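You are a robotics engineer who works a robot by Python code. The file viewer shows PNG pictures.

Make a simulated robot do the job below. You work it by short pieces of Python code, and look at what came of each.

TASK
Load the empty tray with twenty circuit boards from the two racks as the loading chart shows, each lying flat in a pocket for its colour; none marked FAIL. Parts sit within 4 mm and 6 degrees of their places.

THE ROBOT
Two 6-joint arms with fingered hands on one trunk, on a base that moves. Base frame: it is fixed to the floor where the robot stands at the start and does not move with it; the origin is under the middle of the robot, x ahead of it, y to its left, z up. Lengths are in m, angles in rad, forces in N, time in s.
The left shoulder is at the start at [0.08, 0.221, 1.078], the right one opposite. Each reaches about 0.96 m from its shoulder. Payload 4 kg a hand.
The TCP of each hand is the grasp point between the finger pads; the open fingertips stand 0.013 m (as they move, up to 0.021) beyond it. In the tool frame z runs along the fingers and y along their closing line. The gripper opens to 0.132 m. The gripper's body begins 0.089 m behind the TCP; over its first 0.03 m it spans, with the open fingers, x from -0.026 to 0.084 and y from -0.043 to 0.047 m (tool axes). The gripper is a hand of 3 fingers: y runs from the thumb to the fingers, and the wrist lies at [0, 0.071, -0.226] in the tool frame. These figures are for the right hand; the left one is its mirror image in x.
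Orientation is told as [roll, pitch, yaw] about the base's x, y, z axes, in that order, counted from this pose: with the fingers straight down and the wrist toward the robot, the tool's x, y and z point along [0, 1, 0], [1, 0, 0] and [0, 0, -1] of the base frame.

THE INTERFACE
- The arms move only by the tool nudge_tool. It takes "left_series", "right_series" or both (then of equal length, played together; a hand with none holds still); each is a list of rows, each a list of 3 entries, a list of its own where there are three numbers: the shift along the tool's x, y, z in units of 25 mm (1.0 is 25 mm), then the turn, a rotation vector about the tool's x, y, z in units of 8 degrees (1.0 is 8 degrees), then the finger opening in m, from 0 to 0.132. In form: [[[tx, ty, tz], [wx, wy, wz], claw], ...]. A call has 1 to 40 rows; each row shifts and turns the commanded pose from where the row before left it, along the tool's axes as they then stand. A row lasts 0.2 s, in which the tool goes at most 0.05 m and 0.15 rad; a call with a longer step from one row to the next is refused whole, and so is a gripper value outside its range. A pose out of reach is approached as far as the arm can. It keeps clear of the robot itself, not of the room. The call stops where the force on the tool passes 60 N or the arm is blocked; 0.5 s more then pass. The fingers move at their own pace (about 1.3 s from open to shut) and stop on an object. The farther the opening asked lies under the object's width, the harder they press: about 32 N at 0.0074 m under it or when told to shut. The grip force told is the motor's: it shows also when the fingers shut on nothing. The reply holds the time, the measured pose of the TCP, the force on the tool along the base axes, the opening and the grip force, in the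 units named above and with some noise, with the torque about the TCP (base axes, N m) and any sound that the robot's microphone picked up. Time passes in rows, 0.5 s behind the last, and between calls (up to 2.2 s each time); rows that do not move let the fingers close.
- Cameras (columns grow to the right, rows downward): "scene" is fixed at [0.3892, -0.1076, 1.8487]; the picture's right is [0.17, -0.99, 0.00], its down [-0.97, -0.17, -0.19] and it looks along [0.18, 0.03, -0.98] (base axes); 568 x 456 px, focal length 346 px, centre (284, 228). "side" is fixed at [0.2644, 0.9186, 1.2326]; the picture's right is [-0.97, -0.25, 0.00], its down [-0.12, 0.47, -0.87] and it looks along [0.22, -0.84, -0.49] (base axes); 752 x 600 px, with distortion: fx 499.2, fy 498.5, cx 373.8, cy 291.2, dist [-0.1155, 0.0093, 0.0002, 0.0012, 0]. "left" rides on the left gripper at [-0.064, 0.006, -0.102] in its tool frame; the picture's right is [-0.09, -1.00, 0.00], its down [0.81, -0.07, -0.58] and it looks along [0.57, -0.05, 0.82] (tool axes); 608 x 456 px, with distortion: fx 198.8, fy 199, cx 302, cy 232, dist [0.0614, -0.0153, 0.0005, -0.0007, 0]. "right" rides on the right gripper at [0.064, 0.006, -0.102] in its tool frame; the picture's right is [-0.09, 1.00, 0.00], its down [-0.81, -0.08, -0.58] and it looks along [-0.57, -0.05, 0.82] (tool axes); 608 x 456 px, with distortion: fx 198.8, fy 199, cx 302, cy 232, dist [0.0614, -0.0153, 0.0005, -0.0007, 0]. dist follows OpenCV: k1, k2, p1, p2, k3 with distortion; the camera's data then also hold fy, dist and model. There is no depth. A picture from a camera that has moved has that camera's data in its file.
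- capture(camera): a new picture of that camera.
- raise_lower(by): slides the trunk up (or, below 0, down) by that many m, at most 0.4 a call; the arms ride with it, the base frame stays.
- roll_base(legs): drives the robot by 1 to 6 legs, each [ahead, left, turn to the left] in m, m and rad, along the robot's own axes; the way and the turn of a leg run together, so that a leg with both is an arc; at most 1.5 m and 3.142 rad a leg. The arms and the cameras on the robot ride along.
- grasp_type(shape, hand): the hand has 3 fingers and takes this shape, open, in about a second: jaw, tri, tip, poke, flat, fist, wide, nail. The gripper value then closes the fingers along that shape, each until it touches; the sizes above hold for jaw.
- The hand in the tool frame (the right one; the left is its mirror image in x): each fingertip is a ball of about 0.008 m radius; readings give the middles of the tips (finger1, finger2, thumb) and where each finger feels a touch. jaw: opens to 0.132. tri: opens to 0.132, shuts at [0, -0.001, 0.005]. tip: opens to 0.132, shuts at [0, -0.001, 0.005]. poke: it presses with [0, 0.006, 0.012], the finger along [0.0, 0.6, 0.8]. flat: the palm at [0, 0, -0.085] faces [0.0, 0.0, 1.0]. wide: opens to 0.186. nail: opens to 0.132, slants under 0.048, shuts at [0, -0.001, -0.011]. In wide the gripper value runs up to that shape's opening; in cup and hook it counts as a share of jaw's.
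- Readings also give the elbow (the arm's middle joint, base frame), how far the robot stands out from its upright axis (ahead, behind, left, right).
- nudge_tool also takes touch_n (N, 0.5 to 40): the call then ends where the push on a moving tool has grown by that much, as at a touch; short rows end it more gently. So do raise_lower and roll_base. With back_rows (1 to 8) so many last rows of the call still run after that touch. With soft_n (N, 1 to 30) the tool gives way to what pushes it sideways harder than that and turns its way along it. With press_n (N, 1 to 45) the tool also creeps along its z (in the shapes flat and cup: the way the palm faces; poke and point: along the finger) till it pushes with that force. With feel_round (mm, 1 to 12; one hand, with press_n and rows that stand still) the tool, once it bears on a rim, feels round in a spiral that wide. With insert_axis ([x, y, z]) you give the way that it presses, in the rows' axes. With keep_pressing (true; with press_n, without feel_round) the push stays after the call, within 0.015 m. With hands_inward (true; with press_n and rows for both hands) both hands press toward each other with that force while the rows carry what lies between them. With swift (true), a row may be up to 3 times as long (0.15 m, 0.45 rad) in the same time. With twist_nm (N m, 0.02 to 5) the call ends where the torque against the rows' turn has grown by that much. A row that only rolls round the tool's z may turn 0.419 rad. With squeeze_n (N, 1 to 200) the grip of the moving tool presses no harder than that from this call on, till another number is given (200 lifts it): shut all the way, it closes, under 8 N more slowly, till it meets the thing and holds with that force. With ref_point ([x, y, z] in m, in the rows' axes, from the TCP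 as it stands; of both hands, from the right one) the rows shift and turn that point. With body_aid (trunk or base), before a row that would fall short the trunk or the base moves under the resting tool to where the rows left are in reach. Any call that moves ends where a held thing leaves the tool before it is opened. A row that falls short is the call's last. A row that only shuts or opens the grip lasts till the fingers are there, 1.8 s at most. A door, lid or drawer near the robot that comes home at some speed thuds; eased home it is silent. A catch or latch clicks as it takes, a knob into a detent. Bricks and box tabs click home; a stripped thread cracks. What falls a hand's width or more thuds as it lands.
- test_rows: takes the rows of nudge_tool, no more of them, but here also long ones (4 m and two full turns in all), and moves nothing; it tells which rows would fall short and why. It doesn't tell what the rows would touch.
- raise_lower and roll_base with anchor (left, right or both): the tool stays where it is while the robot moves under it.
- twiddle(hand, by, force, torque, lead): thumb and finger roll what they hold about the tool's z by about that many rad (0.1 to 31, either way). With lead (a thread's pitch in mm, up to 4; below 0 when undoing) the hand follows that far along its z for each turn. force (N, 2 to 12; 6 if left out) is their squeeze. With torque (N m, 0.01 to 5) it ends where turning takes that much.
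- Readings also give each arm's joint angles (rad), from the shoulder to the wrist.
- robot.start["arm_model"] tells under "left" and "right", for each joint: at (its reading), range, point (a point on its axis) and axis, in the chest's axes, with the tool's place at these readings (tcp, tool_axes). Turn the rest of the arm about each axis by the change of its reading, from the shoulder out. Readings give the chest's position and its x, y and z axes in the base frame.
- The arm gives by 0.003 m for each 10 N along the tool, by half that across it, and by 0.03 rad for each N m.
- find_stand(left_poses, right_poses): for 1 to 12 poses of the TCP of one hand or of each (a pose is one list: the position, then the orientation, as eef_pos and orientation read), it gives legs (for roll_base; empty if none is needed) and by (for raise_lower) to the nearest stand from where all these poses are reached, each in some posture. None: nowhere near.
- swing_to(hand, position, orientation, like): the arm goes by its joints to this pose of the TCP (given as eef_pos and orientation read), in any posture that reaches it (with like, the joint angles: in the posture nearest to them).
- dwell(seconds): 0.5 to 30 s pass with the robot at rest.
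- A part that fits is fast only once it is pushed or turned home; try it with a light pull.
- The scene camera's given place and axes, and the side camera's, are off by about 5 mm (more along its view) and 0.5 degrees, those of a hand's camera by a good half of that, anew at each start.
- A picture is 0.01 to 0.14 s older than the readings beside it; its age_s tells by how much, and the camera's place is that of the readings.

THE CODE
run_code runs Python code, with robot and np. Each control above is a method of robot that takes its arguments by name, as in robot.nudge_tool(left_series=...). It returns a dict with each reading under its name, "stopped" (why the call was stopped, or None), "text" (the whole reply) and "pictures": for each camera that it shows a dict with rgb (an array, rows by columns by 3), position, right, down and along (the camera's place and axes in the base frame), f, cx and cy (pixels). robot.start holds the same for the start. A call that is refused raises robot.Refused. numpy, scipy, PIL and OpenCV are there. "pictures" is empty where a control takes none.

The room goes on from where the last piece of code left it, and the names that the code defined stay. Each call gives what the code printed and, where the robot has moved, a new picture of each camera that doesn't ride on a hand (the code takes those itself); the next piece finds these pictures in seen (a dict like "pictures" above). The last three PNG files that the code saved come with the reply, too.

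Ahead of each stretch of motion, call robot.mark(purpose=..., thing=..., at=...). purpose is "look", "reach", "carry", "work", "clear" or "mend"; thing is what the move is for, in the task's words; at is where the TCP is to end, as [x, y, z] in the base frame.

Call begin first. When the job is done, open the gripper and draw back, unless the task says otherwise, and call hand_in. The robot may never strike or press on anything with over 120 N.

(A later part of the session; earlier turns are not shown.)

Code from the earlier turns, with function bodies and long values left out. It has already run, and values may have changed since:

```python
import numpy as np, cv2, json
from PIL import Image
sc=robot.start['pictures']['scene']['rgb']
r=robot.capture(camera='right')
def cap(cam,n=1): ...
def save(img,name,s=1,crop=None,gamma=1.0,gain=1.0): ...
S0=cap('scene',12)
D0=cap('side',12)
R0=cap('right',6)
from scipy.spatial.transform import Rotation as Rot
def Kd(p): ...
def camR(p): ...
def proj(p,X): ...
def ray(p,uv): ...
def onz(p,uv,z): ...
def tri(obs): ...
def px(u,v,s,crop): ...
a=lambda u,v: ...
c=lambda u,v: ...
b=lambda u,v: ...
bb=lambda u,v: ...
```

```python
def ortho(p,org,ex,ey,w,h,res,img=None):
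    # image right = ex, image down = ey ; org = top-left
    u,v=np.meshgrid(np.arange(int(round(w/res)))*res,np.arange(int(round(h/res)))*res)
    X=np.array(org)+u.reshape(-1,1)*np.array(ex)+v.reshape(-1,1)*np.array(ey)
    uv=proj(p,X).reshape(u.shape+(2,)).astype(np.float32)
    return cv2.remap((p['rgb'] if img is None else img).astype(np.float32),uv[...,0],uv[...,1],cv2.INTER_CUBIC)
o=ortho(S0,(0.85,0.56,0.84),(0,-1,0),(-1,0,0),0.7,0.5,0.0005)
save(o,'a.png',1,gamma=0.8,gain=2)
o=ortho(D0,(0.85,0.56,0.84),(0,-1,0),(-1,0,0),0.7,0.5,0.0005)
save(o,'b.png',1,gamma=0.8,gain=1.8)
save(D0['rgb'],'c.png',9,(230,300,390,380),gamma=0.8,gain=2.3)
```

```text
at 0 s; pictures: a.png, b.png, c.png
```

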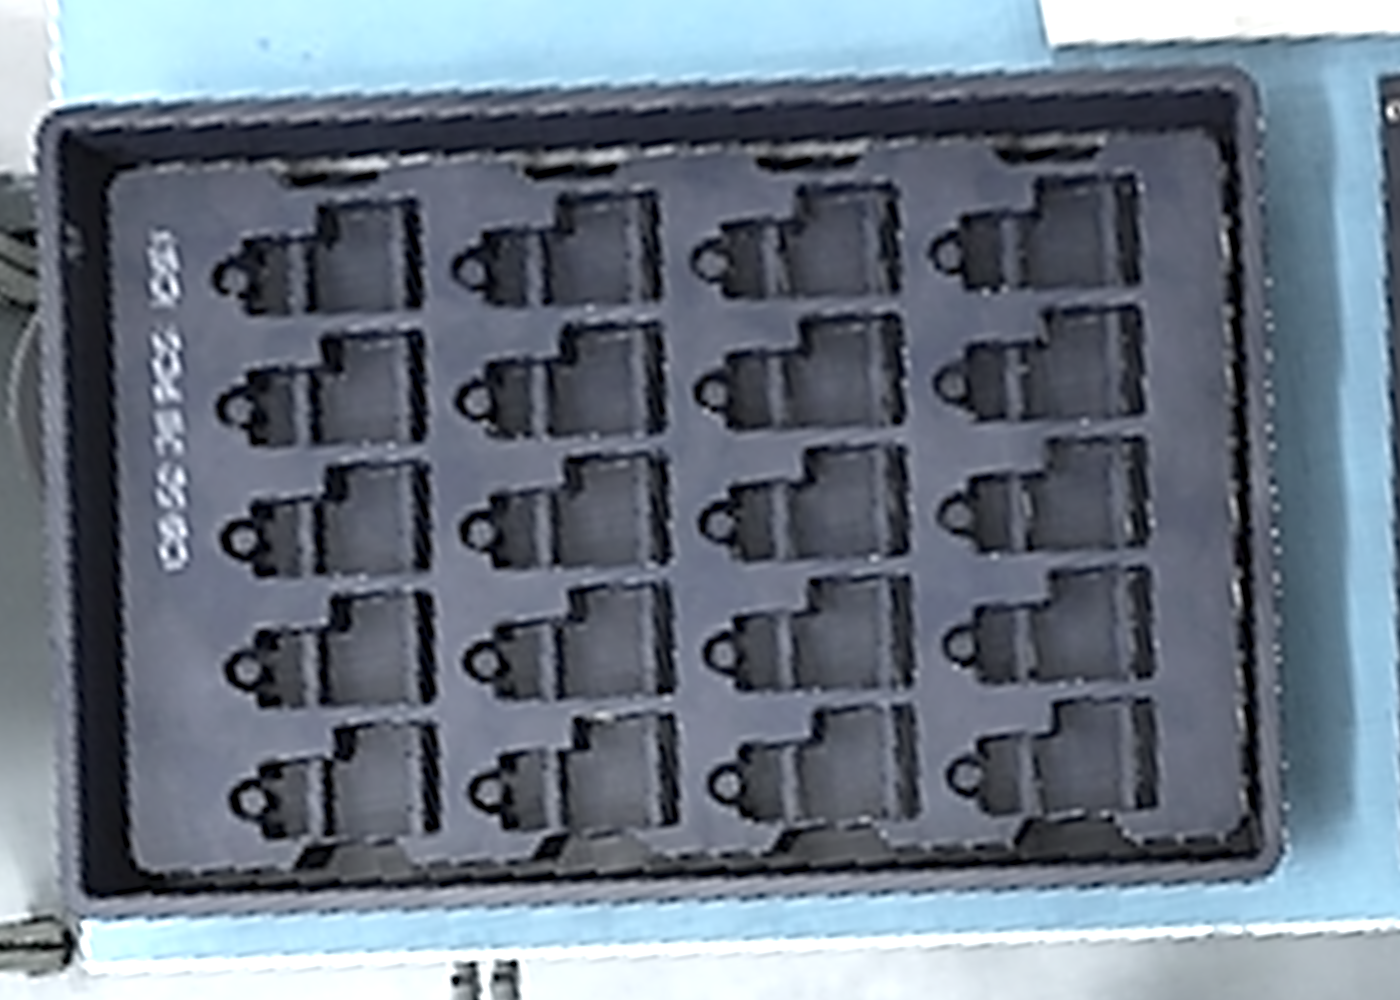

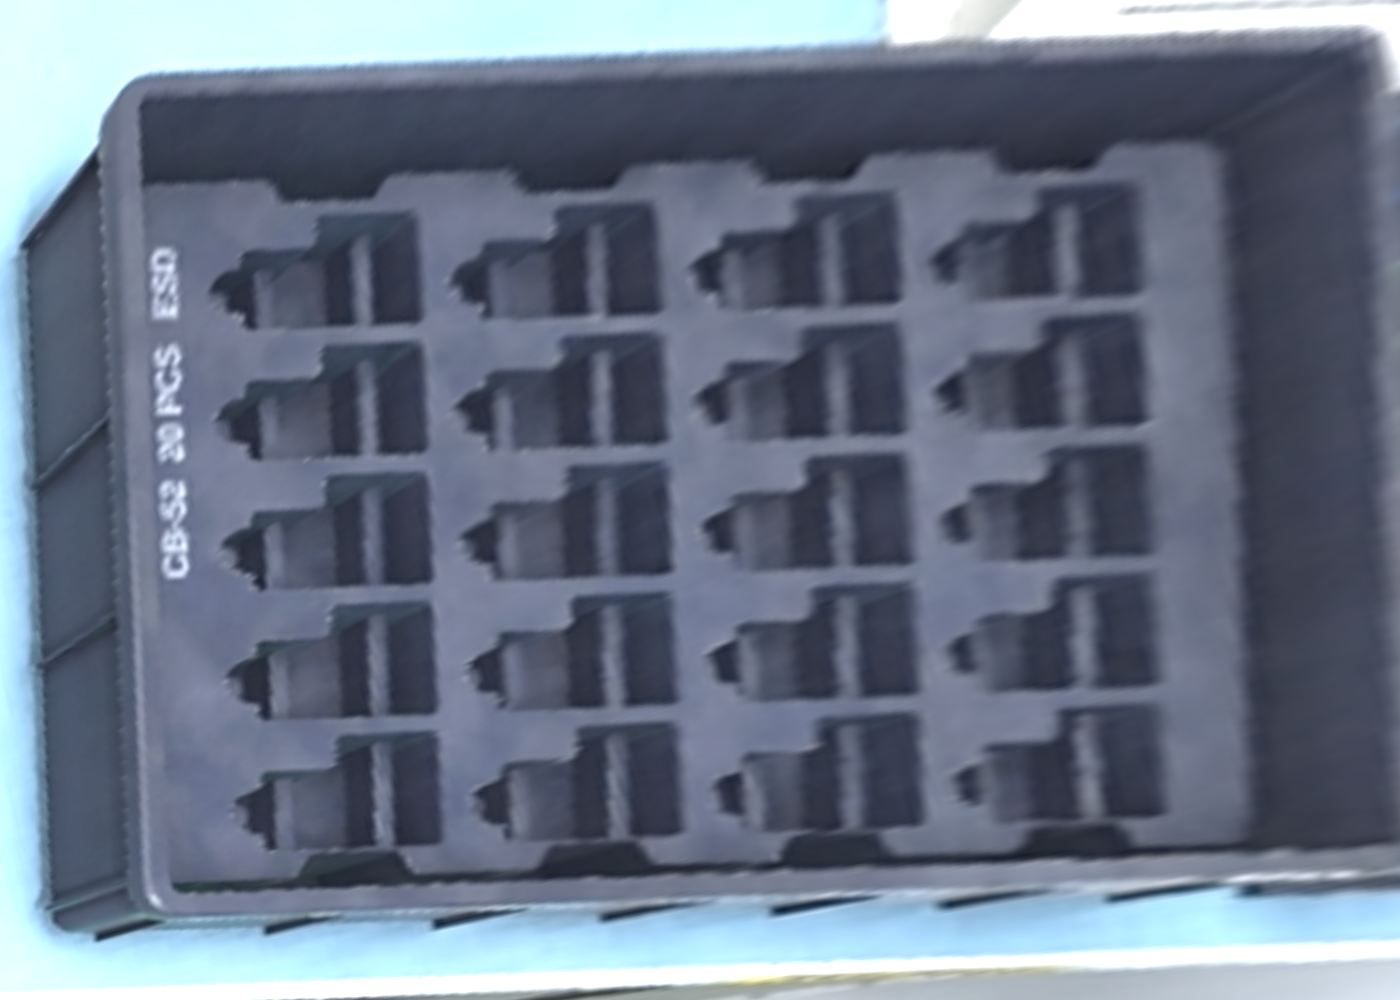

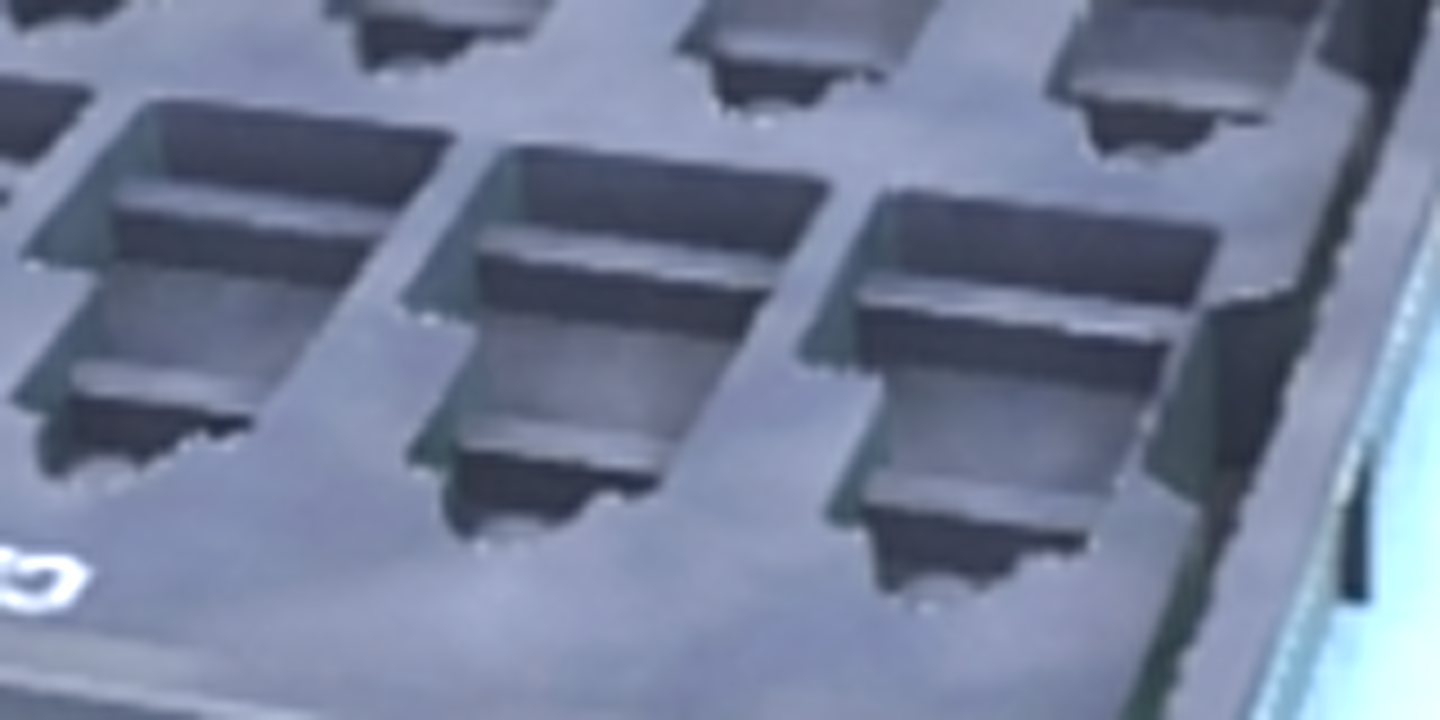

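```python
AM=robot.start['arm_model']
def rv(v): return Rot.from_rotvec(v).as_matrix()
def orth(M):
    u,s,vt=np.linalg.svd(M); return u@vt
RT0=np.array([[0,1,0],[1,0,0],[0,0,-1.]]).T
def rpy2R(o): return Rot.from_euler('xyz',o).as_matrix()@RT0
def R2rpy(R): return Rot.from_matrix(R@RT0.T).as_euler('xyz')
print(rpy2R(robot.start['left_orientation']).T)
IDX=[0,1,3,4,5,6]
class Arm:
    def __init__(s,side):
        m=AM[side]; s.q0=np.array(m['at'])[IDX]; s.rng=np.array(m['range'])[IDX]
        s.P=np.array(m['point'])[IDX]; A=np.array(m['axis'])[IDX]; s.A=A/np.linalg.norm(A,axis=1,keepdims=True)
        s.t=np.array(m['tcp']); s.R=orth(np.array(m['tool_axes']).T)
        s.K=[np.array([[0,-a[2],a[1]],[a[2],0,-a[0]],[-a[1],a[0],0]]) for a in s.A]; s.K2=[k@k for k in s.K]
    def fk(s,q):
        R=np.eye(3);t=np.zeros(3);P=[];A=[]
        for i in range(6):
            P.append(R@s.P[i]+t);A.append(R@s.A[i])
            d=q[i]-s.q0[i]; Ri=np.eye(3)+np.sin(d)*s.K[i]+(1-np.cos(d))*s.K2[i]
            t=t+R@(s.P[i]-Ri@s.P[i]); R=R@Ri
        return R@s.t+t,R@s.R,np.array(P),np.array(A)
    def ik(s,p,R,q,it=40):
        q=np.array(q,float)
        for k in range(it):
            t,Rc,P,A=s.fk(q)
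            e=np.r_[p-t,0.3*cv2.Rodrigues(R@Rc.T)[0].ravel()]
            if np.linalg.norm(e)<1e-5: break
            J=np.vstack([np.cross(A,t-P).T,0.3*A.T])
            dq=J.T@np.linalg.solve(J@J.T+1e-5*np.eye(6),e)
            q+=dq*min(1,0.5/np.abs(dq).max())
        return q,np.linalg.norm(e)
    def margin(s,q): return np.minimum(q-s.rng[:,0],s.rng[:,1]-q)
AR=Arm('right');AL=Arm('left')
print(AR.fk(AR.q0)[2], np.linalg.norm(AR.P[2]-AR.P[1]),np.linalg.norm(AR.P[4]-AR.P[2]))
# base outline, table legs
for uv in [(250,317),(205,325),(297,345),(190,370),(303,380)]:
    print(uv,onz(S0,uv,0.25),onz(S0,uv,0.3))
print('estop',tri([(S0,(219.5,337.5)),(D0,(509,504))]))
print('led',tri([(S0,(279.5,348)),(D0,(513,425))]))
print('leg foot right',onz(D0,(422,396),0))
save(S0['rgb'],'a.png',4,(0,40,330,300))
save(D0['rgb'],'b.png',3,(300,250,752,600))
L0=cap('left',3); save(L0['rgb'],'c.png',2)
```

```text
[[-0.0599  0.9376  0.3426]
 [ 0.9404 -0.0622  0.3344]
 [ 0.3348  0.3421 -0.878 ]]
[[ 0.0779 -0.2208  0.1039]
 [ 0.0781 -0.2208  0.0003]
 [ 0.4538 -0.2428 -0.0206]
 [ 0.4308 -0.2415  0.0929]
 [ 0.3125 -0.2346  0.2931]
 [ 0.2677 -0.2346  0.2393]] 0.3769234670327652 0.3441520303586774
(250, 317) [[0.2614 0.0252 0.25  ]] [[0.2654 0.0211 0.3   ]]
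(205, 325) [[0.1933 0.2169 0.25  ]] [[0.1994 0.2067 0.3   ]]
(297, 345) [[ 0.1786 -0.2021  0.25  ]] [[ 0.1851 -0.1992  0.3   ]]
(190, 370) [[-0.0035  0.2413  0.25  ]] [[0.0088 0.2304 0.3   ]]
(303, 380) [[ 0.0395 -0.2514  0.25  ]] [[ 0.0504 -0.2469  0.3   ]]
estop (array([0.1526, 0.139 , 0.27  ]), [array([-0.0959,  0.505 ]), array([-0.9524, -0.0625])])
led (array([ 0.1519, -0.1279,  0.2656]), [array([-0.1134,  0.8121]), array([-1.2751, -0.0462])])
leg foot right [[ 0.449  -0.4894  0.    ]]
at 0 s; pictures: a.png, b.png, c.png
```

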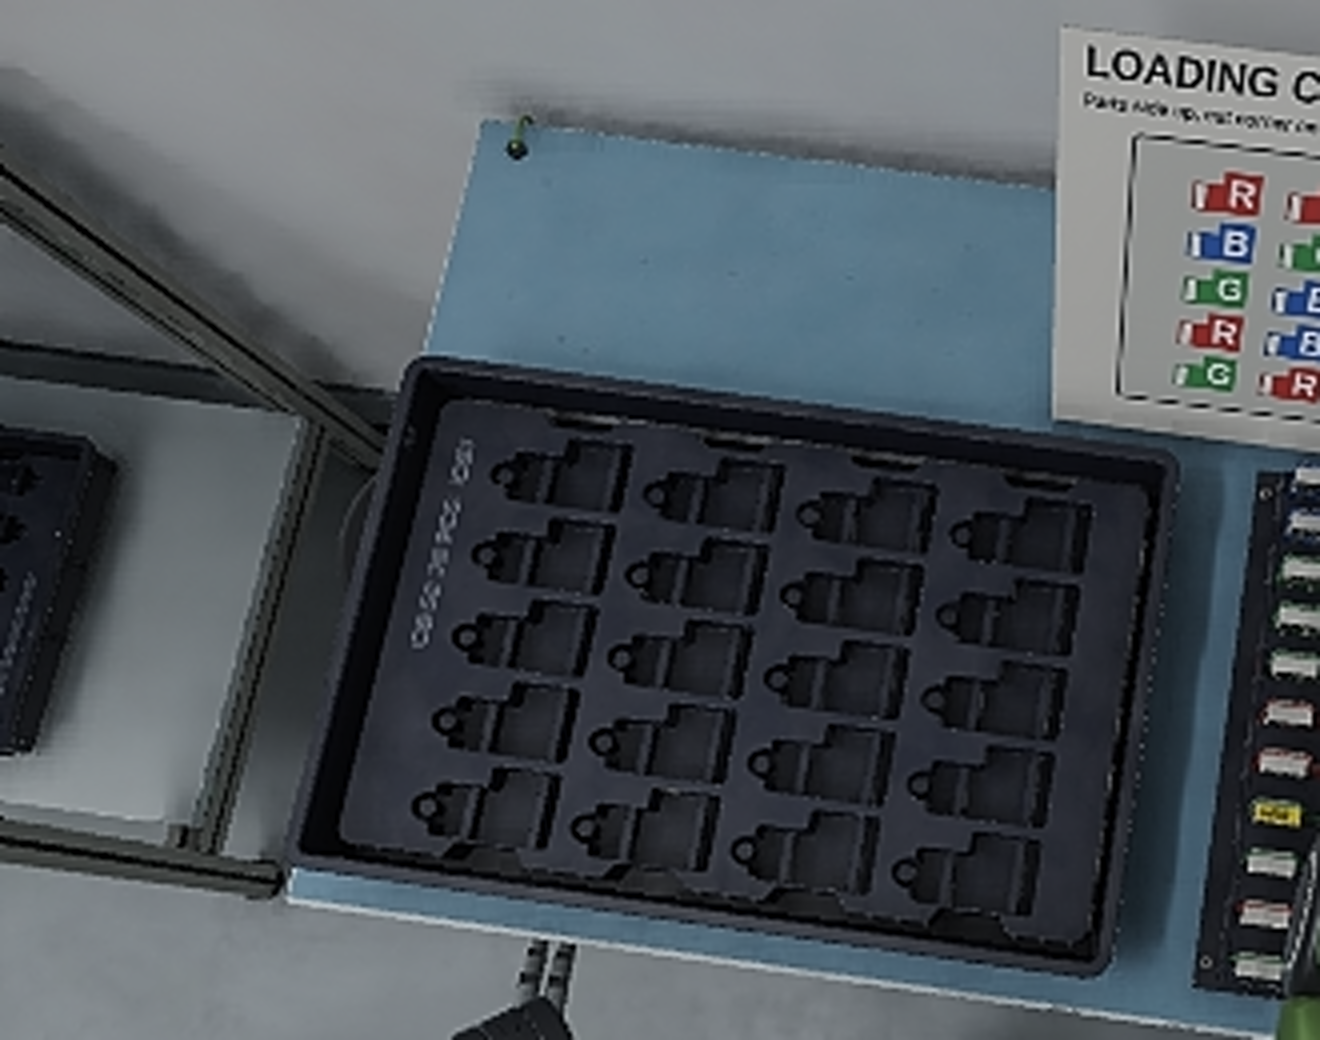

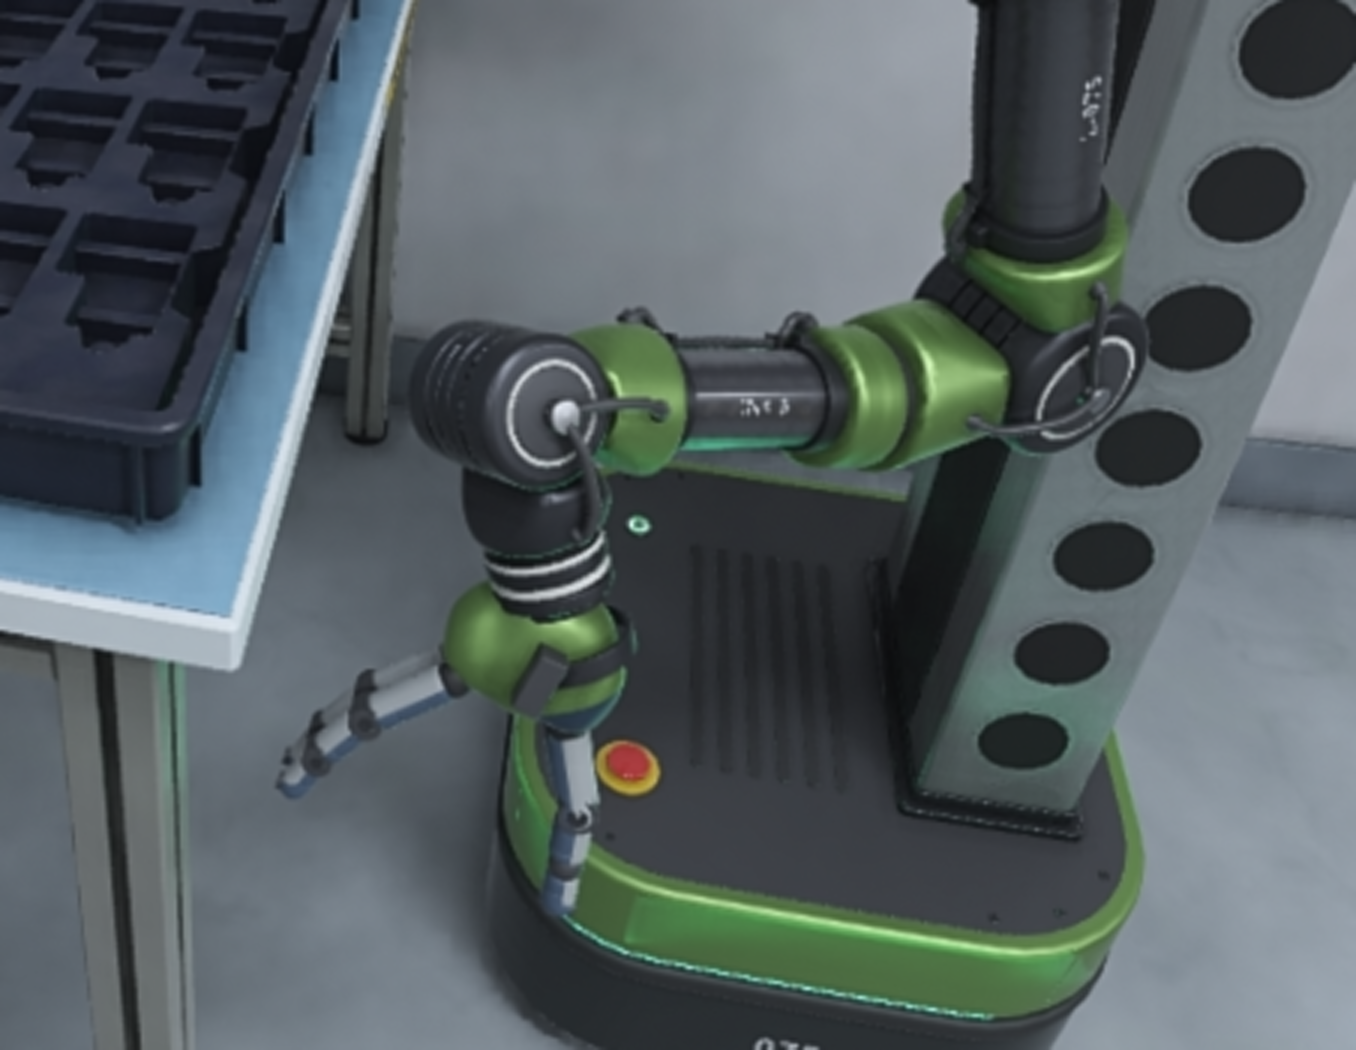

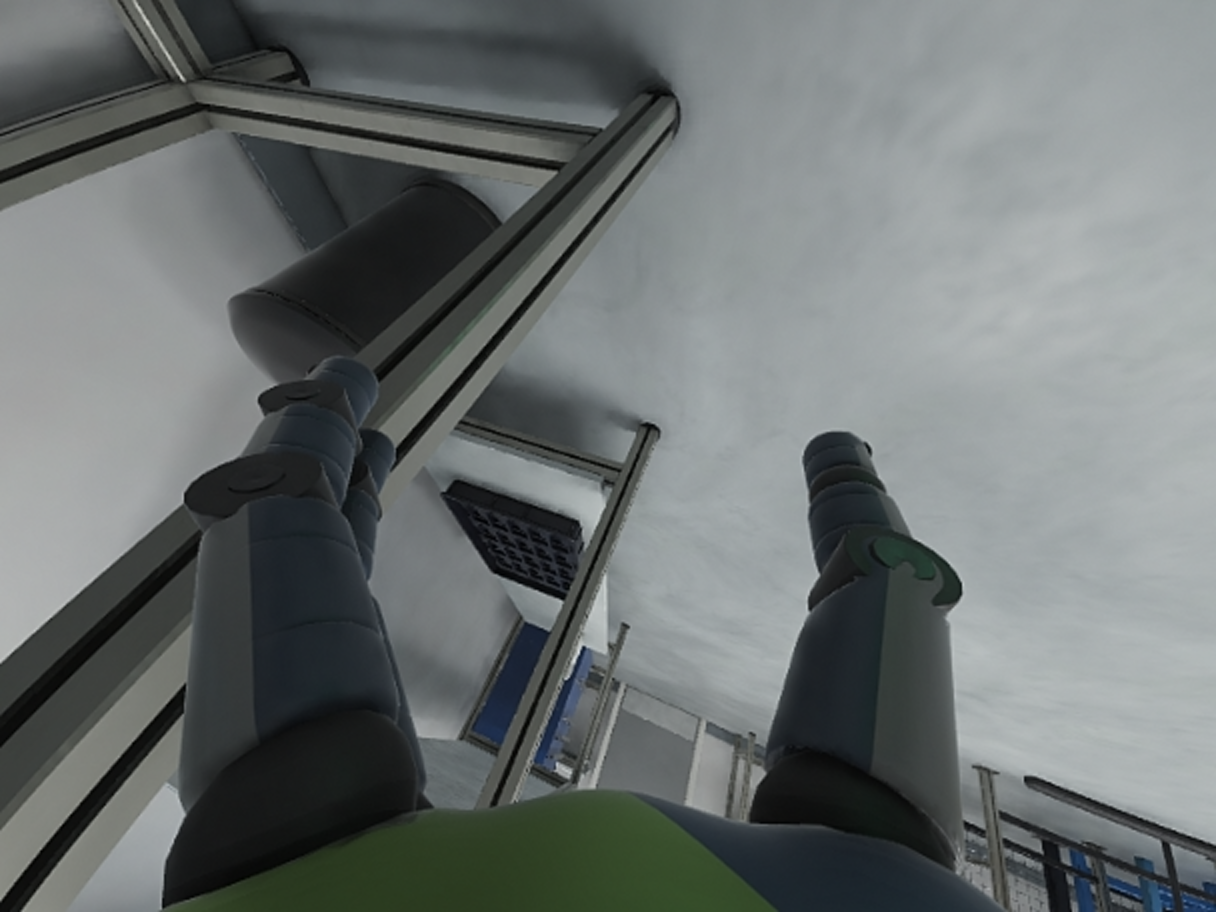

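```python
def toolR(L,N,a):
    W=np.cross(L,N); z=-(np.cos(a)*L+np.sin(a)*N); y=-W; return np.array([np.cross(y,z),y,z]).T
X,Y,Z=np.eye(3)
def rackR(a): return toolR(Z,-X,a)
def trayR(a,t): return toolR(rv(X*t)@Y,rv(X*t)@Z,a)
def chest_of(st): # bx,by,yaw,z
    return np.array([st[0],st[1],st[3]]),rv(Z*st[2])
def seed(arm,p,R,flip=1):
    w=p+R@np.array([0,0.071,-0.226]); s=arm.P[1]; d=w-s
    yaw=np.arctan2(d[1],d[0]); r=np.hypot(d[0],d[1]); D=min(np.linalg.norm(d),0.715)
    l1,l2=0.377,0.344
    e=np.pi-np.arccos(np.clip((l1*l1+l2*l2-D*D)/(2*l1*l2),-1,1))
    q2=np.arctan2(r,-d[2])-np.arccos(np.clip((l1*l1+D*D-l2*l2)/(2*l1*D),-1,1))
    sg=-1 if arm is AR else 1
    return np.array([sg*yaw,q2-0.1,e-0.15,0,1.2 if arm is AR else -1.2,0])
def targets(a,t):
    T=[]
    for x,y in [(0.432,-0.184),(0.792,-0.173),(0.438,-0.354),(0.797,-0.341)]:
        for dz in (0,0.06): T.append((np.array([x,y,0.889+dz]),rackR(a)))
    for x,y in [(0.712,0.428),(0.452,0.419),(0.725,0.069),(0.465,0.06)]:
        for dz in (0,0.05): T.append((np.array([x,y,0.85+dz]),trayR(a,t)))
    return T
def evalst(arm,st,T,verbose=False):
    c,Rc=chest_of(st); ms=[]
    for p,R in T:
        pc=Rc.T@(p-c);Rr=Rc.T@R
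        q,e=arm.ik(pc,Rr,seed(arm,pc,Rr),25)
        m=arm.margin(q); P=arm.fk(q)[2]; el=Rc@P[2]+c
        ms.append(m.min() if e<1e-3 else -1-e)
        if verbose: print(p,q.round(2),round(e,4),'elbow',el.round(2))
    return min(ms)
T=targets(np.radians(42),np.radians(7))
print('right'); evalst(AR,(0.06,0.33,0.2,1.3),T,True)
print('left'); evalst(AL,(0.12,-0.07,0,1.3),T,True)
```

```text
right
[ 0.432 -0.184  0.889] [ 1.38 -0.25  2.32 -2.89  1.13  0.68] 0.0 elbow [0.16 0.18 0.93]
[ 0.432 -0.184  0.949] [ 1.38 -0.16  2.44 -2.91  1.34  0.73] 0.0 elbow [0.17 0.15 0.92]
[ 0.792 -0.173  0.889] [ 0.67  0.4   1.53 -3.55  1.05  1.42] 0.0 elbow [0.34 0.05 0.97]
[ 0.792 -0.173  0.949] [ 0.67  0.46  1.63 -3.52  1.19  1.35] 0.0 elbow [0.36 0.04 0.98]
[ 0.438 -0.354  0.889] [ 1.52  0.18  1.86 -2.76  1.14  0.54] 0.0 elbow [0.21 0.03 0.94]
[ 0.438 -0.354  0.949] [ 1.52  0.24  1.96 -2.79  1.3   0.6 ] 0.0 elbow [0.21 0.01 0.95]
[ 0.797 -0.341  0.889] [ 0.91  0.7   1.04 -3.36  0.79  1.21] 0.0 elbow [ 0.39 -0.05  1.04]
[ 0.797 -0.341  0.949] [ 0.91  0.72  1.17 -3.33  0.94  1.17] 0.0 elbow [ 0.39 -0.05  1.04]
[0.712 0.428 0.85 ] [-0.57  1.29 -0.27  2.06  1.16  1.04] 0.0 elbow [0.45 0.39 1.23]
[0.712 0.428 0.9  ] [-0.57  0.81  0.87  2.2   1.53  0.47] 0.0 elbow [0.39 0.34 1.07]
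[0.452 0.419 0.85 ] [-0.94  0.29  1.59  2.13  1.94  0.51] 0.0 elbow [0.24 0.26 0.95]
[0.452 0.419 0.9  ] [-0.94  0.33  1.69  2.08  2.    0.38] 0.0 elbow [0.25 0.27 0.96]
[0.725 0.069 0.85 ] [ 0.02  0.29  1.59  2.43  1.23 -0.07] 0.0 elbow [0.32 0.16 0.95]
[0.725 0.069 0.9  ] [ 0.02  0.33  1.69  2.46  1.33 -0.16] 0.0 elbow [0.33 0.16 0.96]
[0.465 0.06  0.85 ] [-0.15 -0.39  2.31  2.35  1.37  0.02] 0.0 elbow [0.08 0.09 0.94]
[0.465 0.06  0.9  ] [-0.15 -0.34  2.43  2.37  1.48 -0.1 ] 0.0 elbow [0.1  0.1  0.93]
left
[ 0.432 -0.184  0.889] [-1.27 -0.21  2.28 -0.33 -1.16  2.55] 0.0 elbow [0.19 0.19 0.93]
[ 0.432 -0.184  0.949] [-1.27 -0.12  2.4  -0.31 -1.36  2.48] 0.0 elbow [0.2  0.16 0.92]
[ 0.792 -0.173  0.889] [-0.52  0.39  1.55  0.36 -1.04  1.78] 0.0 elbow [0.35 0.06 0.97]
[ 0.792 -0.173  0.949] [-0.52  0.44  1.65  0.33 -1.19  1.84] 0.0 elbow [0.37 0.05 0.98]
[ 0.438 -0.354  0.889] [-1.37  0.22  1.8  -0.42 -1.15  2.66] 0.0 elbow [0.22 0.03 0.94]
[ 0.438 -0.354  0.949] [-1.37  0.28  1.9  -0.4  -1.3   2.59] 0.0 elbow [0.23 0.01 0.95]
[ 0.797 -0.341  0.889] [-0.76  0.7   1.03  0.17 -0.78  1.99] 0.0 elbow [ 0.4  -0.03  1.04]
[ 0.797 -0.341  0.949] [-0.75  0.73  1.16  0.15 -0.93  2.02] 0.0 elbow [ 0.4  -0.04  1.05]
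[0.712 0.428 0.85 ] [ 0.77  0.7   0.93  0.94 -1.49  2.64] 0.0 elbow [0.39 0.34 1.04]
[0.712 0.428 0.9  ] [ 0.77  0.7   1.07  0.94 -1.57  2.75] 0.0 elbow [0.39 0.34 1.04]
[0.452 0.419 0.85 ] [ 1.16  0.22  1.69  1.02 -1.96  2.65] 0.0 elbow [0.25 0.26 0.94]
[0.452 0.419 0.9  ] [ 1.16  0.26  1.79  1.08 -2.03  2.78] 0.0 elbow [0.25 0.27 0.95]
[0.725 0.069 0.85 ] [ 0.14  0.24  1.66  0.68 -1.22 -3.02] 0.0 elbow [0.32 0.17 0.94]
[0.725 0.069 0.9  ] [ 0.14  0.27  1.76  0.65 -1.33 -2.93] 0.0 elbow [0.34 0.17 0.95]
[0.465 0.06  0.85 ] [ 0.28 -0.46  2.35  0.76 -1.3  -3.13] 0.0 elbow [0.07 0.11 0.95]
[0.465 0.06  0.9  ] [ 0.28 -0.41  2.48  0.73 -1.43 -3.01] 0.0 elbow [0.09 0.12 0.94]
at 0 s; pictures: none, as the robot has not moved
```

```python
def wrap(a): return (a+np.pi)%(2*np.pi)-np.pi
def rotk(k,a):
    K=np.array([[0,-k[2],k[1]],[k[2],0,-k[0]],[-k[1],k[0],0]]); return np.eye(3)+np.sin(a)*K+(1-np.cos(a))*K@K
def prep(arm):
    t,R,P,A=arm.fk(np.zeros(6)); arm.z=(t,R,P,A); arm.wt=R.T@(P[4]-t)
    u=P[2]-P[1]; f=P[4]-P[2]
    arm.l1=np.hypot(u[0],u[2]); arm.l2=np.hypot(f[0],f[2]); arm.a1=np.arctan2(u[0],-u[2]); arm.a2=np.arctan2(f[0],-f[2])
    print(P,A,R,arm.wt,arm.l1,arm.l2,arm.a1,arm.a2)
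prep(AR);prep(AL)
def aik(arm,p,R,fam=-1):
    t0,R0_,P,A=arm.z
    w=p+R@arm.wt; d=w-P[1]; yaw=np.arctan2(d[1],d[0]); r=np.hypot(d[0],d[1]); D=np.linalg.norm(d)
    l1,l2=arm.l1,arm.l2
    ce=(D*D-l1*l1-l2*l2)/(2*l1*l2)
    if abs(ce)>1: return None
    e=np.arccos(ce); th=np.arctan2(r,-d[2])-np.arctan2(l2*np.sin(e),l1+l2*ce)
    q1=yaw*np.sign(A[0][2]); q2=th-arm.a1; q3=e+arm.a1-arm.a2
    R3=rotk(A[0],q1)@rotk(A[1],q2)@rotk(A[2],q3)
    M=R3.T@R@R0_.T
    e3=A[3]; e2=A[4]-e3*(A[4]@e3); e2/=np.linalg.norm(e2); B=np.array([np.cross(e2,e3),e2,e3]).T
    M=B.T@M@B
    q5=np.arccos(np.clip(M[2,2],-1,1))*fam; q4=np.arctan2(M[1,2]*fam,M[0,2]*fam); q6=np.arctan2(M[2,1]*fam,-M[2,0]*fam)*np.sign(A[5]@e3)
    return np.array([q1,q2,q3,q4,q5,q6])
print(aik(AR,AR.t,AR.R,1),AR.q0); print(aik(AL,AL.t,AL.R,-1),AL.q0)
def score(arm,st,T,fam=-1,v=False):
    c,Rc=chest_of(st); best=9; sg=[]
    for p,R in T:
        q=aik(arm,Rc.T@(p-c),Rc.T@R,fam)
        if q is None: 
            if v: print(p,'none'); continue
            return -1
        m=arm.margin(q); m[2]=min(m[2],(q[2]-0.3)*0.7); sg.append((q[3],q[5]))
        el=Rc@arm.fk(q)[2][2]+c if v else None
        if v: print(p,q.round(2),'elbow',el.round(2))
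        best=min(best,m.min())
    sg=np.array(sg)
    if np.ptp(sg[:,0])>3.5 or np.ptp(sg[:,1])>3.5: best=min(best,0)-0.3
    return best
import itertools,time
res=[]
for a_,t_ in [(42,7),(50,7),(55,7)]:
  T=targets(np.radians(a_),np.radians(t_))
  for fam in (-1,1):
    rr=[]
    for sx,sy,sz in itertools.product([0.1,0.14,0.18,0.22,0.26],np.arange(-0.15,0.3,0.05),np.arange(1.2,1.6,0.05)):
        rr.append((score(AR,(sx-0.078,sy+0.221,0,sz),T,fam),sx,round(sy,2),round(sz,2)))
    rr.sort(reverse=True); print(a_,t_,fam,np.array(rr[:6]))
```

```text
[[ 0.0779 -0.2208  0.1039]
 [ 0.0781 -0.2208  0.0003]
 [ 0.1167 -0.2208 -0.3746]
 [ 0.0789 -0.2209 -0.4841]
 [ 0.0794 -0.2209 -0.7168]
 [ 0.0796 -0.2209 -0.7868]] [[ 0.0018  0.     -1.    ]
 [ 0.     -1.      0.    ]
 [ 0.     -1.      0.    ]
 [ 0.0018 -0.0001 -1.    ]
 [ 0.0001 -1.      0.    ]
 [ 0.0018 -0.0001 -1.    ]] [[-0.0001  0.7649  0.6441]
 [ 1.      0.0002 -0.    ]
 [-0.0001  0.6441 -0.7649]] [-0.      0.0706 -0.2256] 0.3769234662479513 0.3441520806527421 0.10265203199342185 -0.10865410465549555
[[ 0.0779  0.2208  0.1039]
 [ 0.0781  0.2208  0.0003]
 [ 0.1167  0.2208 -0.3746]
 [ 0.0789  0.2208 -0.4842]
 [ 0.0794  0.2208 -0.7167]
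 [ 0.0795  0.2209 -0.7867]] [[-0.0018  0.      1.    ]
 [-0.0001 -1.      0.    ]
 [-0.0001 -1.      0.    ]
 [-0.0018 -0.      1.    ]
 [-0.0001 -1.      0.    ]
 [-0.0018 -0.      1.    ]] [[ 0.0001  0.7649  0.6441]
 [ 1.     -0.0001 -0.    ]
 [ 0.      0.6441 -0.7649]] [-0.0001  0.0707 -0.2257] 0.3769102788857649 0.3441318634408769 0.10272559946948642 -0.1087828723055078
[ 0.0588  1.4127  2.2614  0.0401  1.9122 -0.0316] [ 0.0585  1.4127  2.2614  0.0398  1.9122 -0.0314]
[ 0.5773 -0.3999  2.2332 -0.494  -1.9307 -0.6065] [ 0.5787 -0.3995  2.2332 -0.4941 -1.9303 -0.6079]
42 7 -1 [[-0.0622  0.26    0.15    1.45  ]
 [-0.0754  0.26    0.1     1.4   ]
 [-0.3     0.18    0.2     1.3   ]
 [-0.3     0.14    0.15    1.25  ]
 [-0.3013  0.14    0.2     1.25  ]
 [-0.3115  0.22    0.25    1.3   ]]
42 7 1 [[-0.384   0.18    0.1     1.3   ]
 [-0.3856  0.18    0.15    1.35  ]
 [-0.39    0.18    0.1     1.25  ]
 [-0.3918  0.22    0.1     1.35  ]
 [-0.4022  0.14    0.2     1.25  ]
 [-0.4065  0.22    0.1     1.3   ]]
50 7 -1 [[-0.1016  0.26    0.05    1.35  ]
 [-0.109   0.26    0.1     1.4   ]
 [-0.1102  0.22    0.1     1.4   ]
 [-0.1248  0.22    0.15    1.45  ]
 [-0.128   0.26    0.      1.3   ]
 [-0.3     0.22    0.25    1.3   ]]
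50 7 1 [[-0.385   0.14    0.1     1.25  ]
 [-0.3886  0.14    0.15    1.35  ]
 [-0.3987  0.14    0.1     1.2   ]
 [-0.4035  0.1     0.15    1.25  ]
 [-0.4042  0.18    0.1     1.35  ]
 [-0.4084  0.1     0.15    1.2   ]]
55 7 -1 [[-0.0956  0.26    0.      1.3   ]
 [-0.1041  0.26    0.05    1.35  ]
 [-0.1076  0.22    0.05    1.35  ]
 [-0.13    0.22    0.1     1.4   ]
 [-0.3     0.26    0.2     1.35  ]
 [-0.3     0.22    0.25    1.3   ]]
55 7 1 [[-0.3765  0.1     0.15    1.3   ]
 [-0.3886  0.18    0.05    1.3   ]
 [-0.3995  0.14    0.1     1.3   ]
 [-0.4043  0.26    0.15    1.45  ]
 [-0.4059  0.18    0.05    1.25  ]
 [-0.416   0.1     0.15    1.25  ]]
at 0 s; pictures: none, as the robot has not moved
```

```python
def slot0(r,i): # rough connector centre
    A0,A1=((0.792,-0.173),(0.432,-0.184)) if r=='A' else ((0.797,-0.341),(0.438,-0.353))
    return np.r_[np.array(A0)+(np.array(A1)-A0)*i/10,0.889]
def pock0(r,c): return np.array([0.712-0.065*r+0.0042*c,0.428-0.12*c-0.0023*r,0.85])
def Tset(slots,pockets,a,t):
    T=[]
    for s in slots:
        for dz in (0,0.08): T.append((slot0(*s)+dz*Z,rackR(a)))
    for p in pockets:
        for dz in (0,0.05): T.append((pock0(*p)+dz*Z,trayR(a,t)))
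    return T
def stand(sx,sy,sz,yaw):
    b=np.array([sx,sy,0])-rv(Z*yaw)@np.array([0.078,-0.221,0]); return (b[0],b[1],yaw,sz)
def search(T,yaw,n=5,xs=[0.1,0.14,0.18,0.22]):
    rr=[]
    for sx,sy,sz in itertools.product(xs,np.arange(-0.3,0.35,0.04),np.arange(1.24,1.58,0.04)):
        rr.append((score(AR,stand(sx,sy,sz,yaw),T),sx,round(sy,2),round(sz,2)))
    rr.sort(reverse=True); return np.array(rr[:n])
a_,t_=np.radians(43),np.radians(7)
allS=[('A',0),('A',10),('B',0),('B',10)]
print('R c2-3',search(Tset(allS,[(0,2),(4,2),(0,3),(4,3)],a_,t_),0.3))
print('R c2-3+near1',search(Tset(allS,[(0,2),(4,2),(0,3),(4,3),(3,1),(4,1)],a_,t_),0.3))
print('R c1-3',search(Tset(allS,[(0,1),(4,1),(0,3),(4,3)],a_,t_),0.3))
print('L c0-1',search(Tset([('A',0),('A',10)],[(0,0),(4,0),(0,1),(4,1)],a_,t_),0.3))
print('L c0+far1',search(Tset([('A',0),('A',9)],[(0,0),(4,0),(0,1),(2,1)],a_,t_),0.3))
print('L c0',search(Tset([('A',0),('A',6)],[(0,0),(4,0)],a_,t_),0.3))
print('leg',tri([(L0,(328,48)),(D0,(345,600))]))
print('leg foot',onz(L0,(328,50),0.0))
```

```text
R c2-3 [[ 0.1694  0.18    0.06    1.48  ]
 [ 0.1643  0.18    0.02    1.44  ]
 [ 0.1458  0.22    0.02    1.44  ]
 [ 0.1453  0.22   -0.02    1.44  ]
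 [ 0.1161  0.14    0.06    1.44  ]]
R c2-3+near1 [[ 0.1694  0.18    0.06    1.48  ]
 [ 0.1643  0.18    0.02    1.44  ]
 [ 0.1458  0.22    0.02    1.44  ]
 [ 0.1453  0.22   -0.02    1.44  ]
 [ 0.1161  0.14    0.06    1.44  ]]
R c1-3 [[0.0786 0.22   0.06   1.44  ]
 [0.0565 0.22   0.02   1.4   ]
 [0.0223 0.18   0.1    1.44  ]
 [0.0066 0.22   0.1    1.44  ]
 [0.0013 0.18   0.06   1.4   ]]
L c0-1 [[0.1593 0.18   0.26   1.44  ]
 [0.1363 0.18   0.18   1.4   ]
 [0.133  0.18   0.22   1.4   ]
 [0.1279 0.22   0.18   1.44  ]
 [0.1194 0.22   0.22   1.4   ]]
L c0+far1 [[0.185  0.22   0.22   1.44  ]
 [0.1608 0.22   0.18   1.44  ]
 [0.1593 0.18   0.26   1.44  ]
 [0.1459 0.22   0.26   1.44  ]
 [0.1363 0.18   0.18   1.4   ]]
L c0 [[0.2891 0.22   0.26   1.48  ]
 [0.2746 0.18   0.26   1.44  ]
 [0.2741 0.22   0.3    1.44  ]
 [0.235  0.18   0.26   1.4   ]
 [0.2222 0.22   0.26   1.44  ]]
leg (array([0.4117, 0.4288, 0.2205]), [array([-27.4482,  -6.4626]), array([19.7284, 10.1558])])
leg foot [[0.427  0.4887 0.    ]]
at 0 s; pictures: none, as the robot has not moved
```

```python
stR=stand(0.19,0.03,1.45,0.3); stL=stand(0.19,0.24,1.45,0.3)
print(stR,stL)
print(score(AR,stR,Tset(allS,[(0,2),(4,2),(0,3),(4,3),(3,1),(4,1)],a_,t_),v=True))
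print(score(AR,stL,Tset([('A',0),('A',10)],[(0,0),(4,0),(0,1),(2,1)],a_,t_),v=True))
import inspect
print([m for m in dir(robot) if not m.startswith('_')])
```

```text
(np.float64(0.0501737881760467), np.float64(0.2180787879771744), 0.3, 1.45) (np.float64(0.0501737881760467), np.float64(0.42807878797717436), 0.3, 1.45)
[ 0.792 -0.173  0.889] [ 0.59  0.24  1.32 -0.7  -0.81 -1.28] elbow [ 0.31 -0.01  1.09]
[ 0.792 -0.173  0.969] [ 0.59  0.24  1.56 -0.59 -1.   -1.46] elbow [ 0.31 -0.01  1.09]
[ 0.432 -0.184  0.889] [ 1.32 -0.57  2.08  0.21 -0.54 -2.43] elbow [0.1  0.18 1.11]
[ 0.432 -0.184  0.969] [ 1.32 -0.59  2.32  0.16 -0.76 -2.36] elbow [0.1  0.18 1.12]
[ 0.797 -0.341  0.889] [ 0.89  0.49  0.95 -0.5  -0.54 -1.56] elbow [ 0.36 -0.09  1.14]
[ 0.797 -0.341  0.969] [ 0.89  0.46  1.23 -0.36 -0.77 -1.74] elbow [ 0.36 -0.08  1.13]
[ 0.438 -0.353  0.889] [ 1.58 -0.15  1.77  0.48 -0.74 -2.77] elbow [0.19 0.05 1.07]
[ 0.438 -0.353  0.969] [ 1.58 -0.14  1.99  0.39 -0.96 -2.64] elbow [0.19 0.04 1.07]
[0.7204 0.188  0.85  ] [-0.28  0.56  0.73 -1.   -1.14 -2.45] elbow [0.38 0.16 1.15]
[0.7204 0.188  0.9   ] [-0.28  0.5   0.99 -0.94 -1.25 -2.62] elbow [0.37 0.15 1.14]
[0.4604 0.1788 0.85  ] [-0.67 -0.06  1.59 -0.94 -1.59 -2.42] elbow [0.2  0.04 1.07]
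[0.4604 0.1788 0.9   ] [-0.67 -0.07  1.75 -0.95 -1.68 -2.54] elbow [0.2  0.04 1.07]
[0.7246 0.068  0.85  ] [-0.08  0.35  1.06 -0.93 -1.05 -2.69] elbow [0.34 0.09 1.11]
[0.7246 0.068  0.9   ] [-0.08  0.32  1.25 -0.87 -1.15 -2.84] elbow [0.34 0.09 1.11]
[0.4646 0.0588 0.85  ] [-0.41 -0.29  1.81 -0.94 -1.37 -2.57] elbow [ 0.14 -0.02  1.08]
[0.4646 0.0588 0.9   ] [-0.41 -0.31  1.96 -0.92 -1.45 -2.68] elbow [ 0.13 -0.02  1.08]
[0.5212 0.3011 0.85  ] [-0.71  0.33  1.1  -0.94 -1.56 -2.32] elbow [0.27 0.16 1.11]
[0.5212 0.3011 0.9   ] [-0.71  0.3   1.29 -0.94 -1.66 -2.45] elbow [0.27 0.16 1.1 ]
[0.4562 0.2988 0.85  ] [-0.83  0.22  1.25 -0.92 -1.68 -2.28] elbow [0.24 0.14 1.09]
[0.4562 0.2988 0.9   ] [-0.83  0.2   1.42 -0.94 -1.78 -2.41] elbow [0.24 0.13 1.09]
0.1661335729184672
[ 0.792 -0.173  0.889] [ 0.95  0.57  0.81 -0.45 -0.46 -1.63] elbow [0.38 0.1  1.16]
[ 0.792 -0.173  0.969] [ 0.95  0.52  1.13 -0.3  -0.71 -1.81] elbow [0.36 0.11 1.14]
[ 0.432 -0.184  0.889] [ 1.63 -0.05  1.67  0.53 -0.77 -2.83] elbow [0.2  0.22 1.07]
[ 0.432 -0.184  0.969] [ 1.63 -0.04  1.89  0.44 -0.97 -2.69] elbow [0.2  0.22 1.07]
[0.712 0.428 0.85 ] [-0.34  0.62  0.63 -1.01 -1.16 -2.38] elbow [0.39 0.39 1.17]
[0.712 0.428 0.9  ] [-0.34  0.54  0.92 -0.95 -1.28 -2.57] elbow [0.37 0.37 1.15]
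[0.452  0.4188 0.85  ] [-0.74 -0.01  1.53 -0.94 -1.64 -2.38] elbow [0.21 0.27 1.08]
[0.452  0.4188 0.9   ] [-0.74 -0.02  1.69 -0.95 -1.73 -2.5 ] elbow [0.21 0.27 1.07]
[0.7162 0.308  0.85  ] [-0.14  0.37  1.04 -0.94 -1.09 -2.65] elbow [0.35 0.31 1.11]
[0.7162 0.308  0.9   ] [-0.14  0.34  1.24 -0.88 -1.19 -2.79] elbow [0.34 0.31 1.11]
[0.5862 0.3034 0.85  ] [-0.27  0.02  1.5  -0.92 -1.26 -2.66] elbow [0.23 0.27 1.08]
[0.5862 0.3034 0.9   ] [-0.27  0.01  1.66 -0.89 -1.35 -2.78] elbow [0.23 0.26 1.08]
0.16970990707663125
['Refused', 'start']
at 0 s; pictures: none, as the robot has not moved
```

```python
LAST=dict(robot.start)
def upd(r):
    global LAST
    LAST=dict(r); return r
def leg_to(st):
    x,y,h=LAST['robot x, y, heading']; d=rv(Z*-h)@np.array([st[0]-x,st[1]-y,0]); th=st[2]-h
    if abs(th)<1e-4: return [float(d[0]),float(d[1]),0.0]
    V=np.array([[np.sin(th),-(1-np.cos(th))],[1-np.cos(th),np.sin(th)]])/th
    v=np.linalg.solve(V,d[:2]); return [float(v[0]),float(v[1]),float(th)]
robot.mark(purpose='reach',thing='green circuit board at the near end of the right rack',at=[0.438,-0.353,0.889])
lg=leg_to(stR); print(lg)
r=upd(robot.roll_base(legs=[lg])); print(r['text'])
if not r['stopped'] and r['left_eef_pos'][0]<0.24:
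    r=upd(robot.raise_lower(by=0.373)); print(r['text'])
```

```text
[0.08037138930943317, 0.20850508025172806, 0.306]
time: 2.1
left_eef_pos: [0.1874, 0.7114, 0.5475]
left_orientation: [0.374, -0.338, 0.241]
left_contact_force: [-0.1, -0.5, -0.9]
left_ft_torque: [0.01, 0.0, 0.02]
left_finger_gap: 0.1319
left_gripper_force: 0.1
left_shape: jaw
left_fingertips: [[-0.0118, 0.0742, 0.0044], [0.0125, 0.0735, 0.0048], [-0.0001, -0.0749, 0.0044]]
left_joint angles: [0.578, -0.398, 0.0, 2.234, -0.496, -1.932, -0.609]
left_elbow: [-0.0132, 0.3688, 0.7196]
right_eef_pos: [0.3527, 0.0699, 1.1438]
right_orientation: [0.003, 0.001, 0.304]
right_contact_force: [-0.6, 0.4, -0.1]
right_ft_torque: [-0.02, -0.01, -0.01]
right_finger_gap: 0.1316
right_gripper_force: 0.0
right_shape: jaw
right_fingertips: [[0.0124, 0.0743, 0.0043], [-0.0117, 0.0738, 0.0045], [-0.0001, -0.0747, 0.0042]]
right_joint angles: [0.058, 1.412, 0.0, 2.26, 0.04, 1.913, -0.031]
right_elbow: [0.5582, 0.1236, 1.0573]
trunk travel left (down, up): [-0.33, 0.51]
robot x, y, heading: [0.0498, 0.2174, 0.304]
stands out: [0.53, 0.29, 0.448, 0.296]
chest position: [0.0494, 0.2212, 1.0774]
chest axes: [[0.9536, 0.3012, -0.0021], [-0.3012, 0.9536, -0.0006], [0.0018, 0.0012, 1.0]]
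time: 7.4
left_eef_pos: [0.1864, 0.7115, 0.9206]
left_orientation: [0.374, -0.338, 0.241]
left_contact_force: [0.8, 0.1, 0.2]
left_ft_torque: [0.01, 0.02, 0.0]
left_finger_gap: 0.1319
left_gripper_force: 0.0
left_shape: jaw
left_fingertips: [[-0.0118, 0.0742, 0.0044], [0.0125, 0.0735, 0.0048], [-0.0001, -0.0749, 0.0044]]
left_joint angles: [0.581, -0.4, 0.0, 2.232, -0.494, -1.929, -0.611]
left_elbow: [-0.0143, 0.3658, 1.0906]
right_eef_pos: [0.3533, 0.0696, 1.5172]
right_orientation: [0.003, 0.0, 0.304]
right_contact_force: [-0.4, 0.6, 0.7]
right_ft_torque: [-0.01, 0.02, 0.03]
right_finger_gap: 0.1316
right_gripper_force: 0.1
right_shape: jaw
right_fingertips: [[0.0124, 0.0743, 0.0043], [-0.0117, 0.0738, 0.0045], [-0.0001, -0.0747, 0.0042]]
right_joint angles: [0.059, 1.41, 0.0, 2.262, 0.04, 1.913, -0.031]
right_elbow: [0.553, 0.1258, 1.4268]
trunk travel left (down, up): [-0.703, 0.137]
robot x, y, heading: [0.0498, 0.2173, 0.304]
stands out: [0.53, 0.29, 0.448, 0.297]
chest position: [0.0501, 0.2185, 1.4493]
chest axes: [[0.9536, 0.301, -0.0018], [-0.301, 0.9536, 0.0], [0.0017, 0.0005, 1.0]]
at 7 s; pictures: scene, side
```

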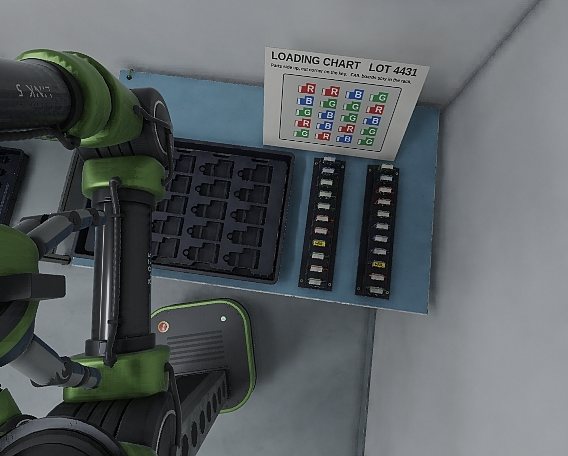

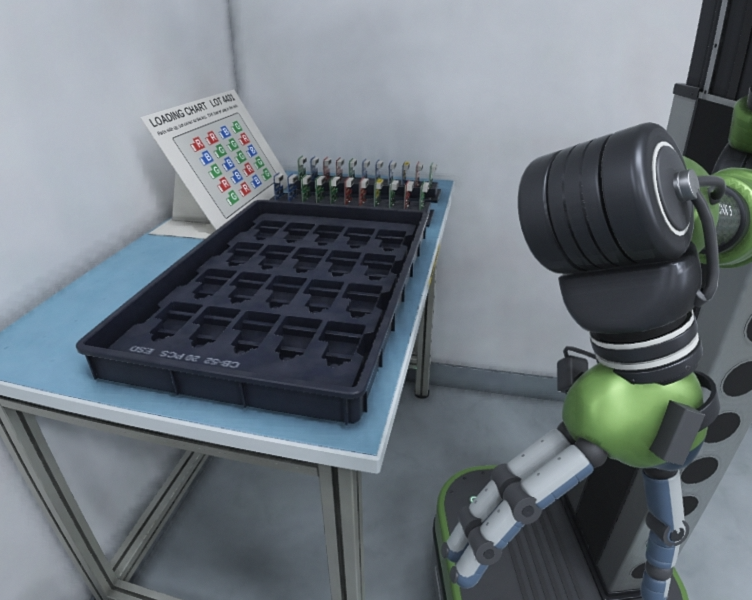

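```python
S1=cap('scene',12)
o=ortho(S1,(0.84,-0.11,0.893),(0,-1,0),(-1,0,0),0.30,0.45,0.0004)
save(o,'a.png',1,gamma=0.8,gain=1.2)
print('wall',onz(S1,[(372,320),(360,450)],0.0),onz(S1,[(378,320),(366,450)],0.1))
def chest(): return np.array(LAST['chest position']),orth(np.array(LAST['chest axes']).T)
def pose(): return np.array(LAST['right_eef_pos']),rpy2R(LAST['right_orientation'])
def qnow(): return np.array(LAST['right_joint angles'])[IDX]
def ikw(p,R):
    c,Rc=chest(); return aik(AR,Rc.T@(p-c),Rc.T@R)
def fkw(q):
    c,Rc=chest(); t,R,P,A=AR.fk(q); return Rc@t+c,Rc@R,P@Rc.T+c
print(fkw(qnow())[0],pose()[0])
pg=np.array([0.40,-0.33,1.02]); qg=ikw(pg,rackR(a_)); print(qg)
p0=pose()[0]
for s in np.linspace(0,1,11):
    t,R,P=fkw(qnow()*(1-s)+qg*s); d=(pg-p0)/np.linalg.norm(pg-p0); e=t-p0; print(t,np.linalg.norm(e-d*(e@d)).round(3),P[4])
```

```text
wall [[ 0.3336 -0.5797  0.    ]
 [-0.2834 -0.5972  0.    ]] [[ 0.3416 -0.5831  0.1   ]
 [-0.2423 -0.5979  0.1   ]]
[0.3523 0.0677 1.5155] [0.3533 0.0696 1.5172]
[ 1.6878 -0.1817  2.1903  0.448  -1.1339 -2.6677]
[0.3523 0.0677 1.5155] 0.001 [0.4198 0.089  1.7411]
[0.3032 0.0498 1.5348] 0.056 [0.4716 0.055  1.7007]
[0.2854 0.0437 1.5905] 0.092 [0.5103 0.0061 1.6531]
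[0.3188 0.0313 1.6585] 0.122 [ 0.5318 -0.0527  1.5996]
[ 0.3999 -0.0103  1.7057] 0.188 [ 0.5336 -0.1154  1.5415]
[ 0.5007 -0.0932  1.7013] 0.285 [ 0.5155 -0.1755  1.4802]
[ 0.5813 -0.2069  1.6298] 0.362 [ 0.4792 -0.2268  1.4175]
[ 0.6092 -0.3198  1.4965] 0.374 [ 0.4284 -0.2638  1.3549]
[ 0.575  -0.3925  1.3267] 0.306 [ 0.3684 -0.2825  1.2941]
[ 0.4949 -0.3971  1.1564] 0.17 [ 0.3055 -0.2808  1.2368]
[ 0.4002 -0.3296  1.0195] 0.001 [ 0.2464 -0.2588  1.1844]
at 7 s; pictures: a.png
```

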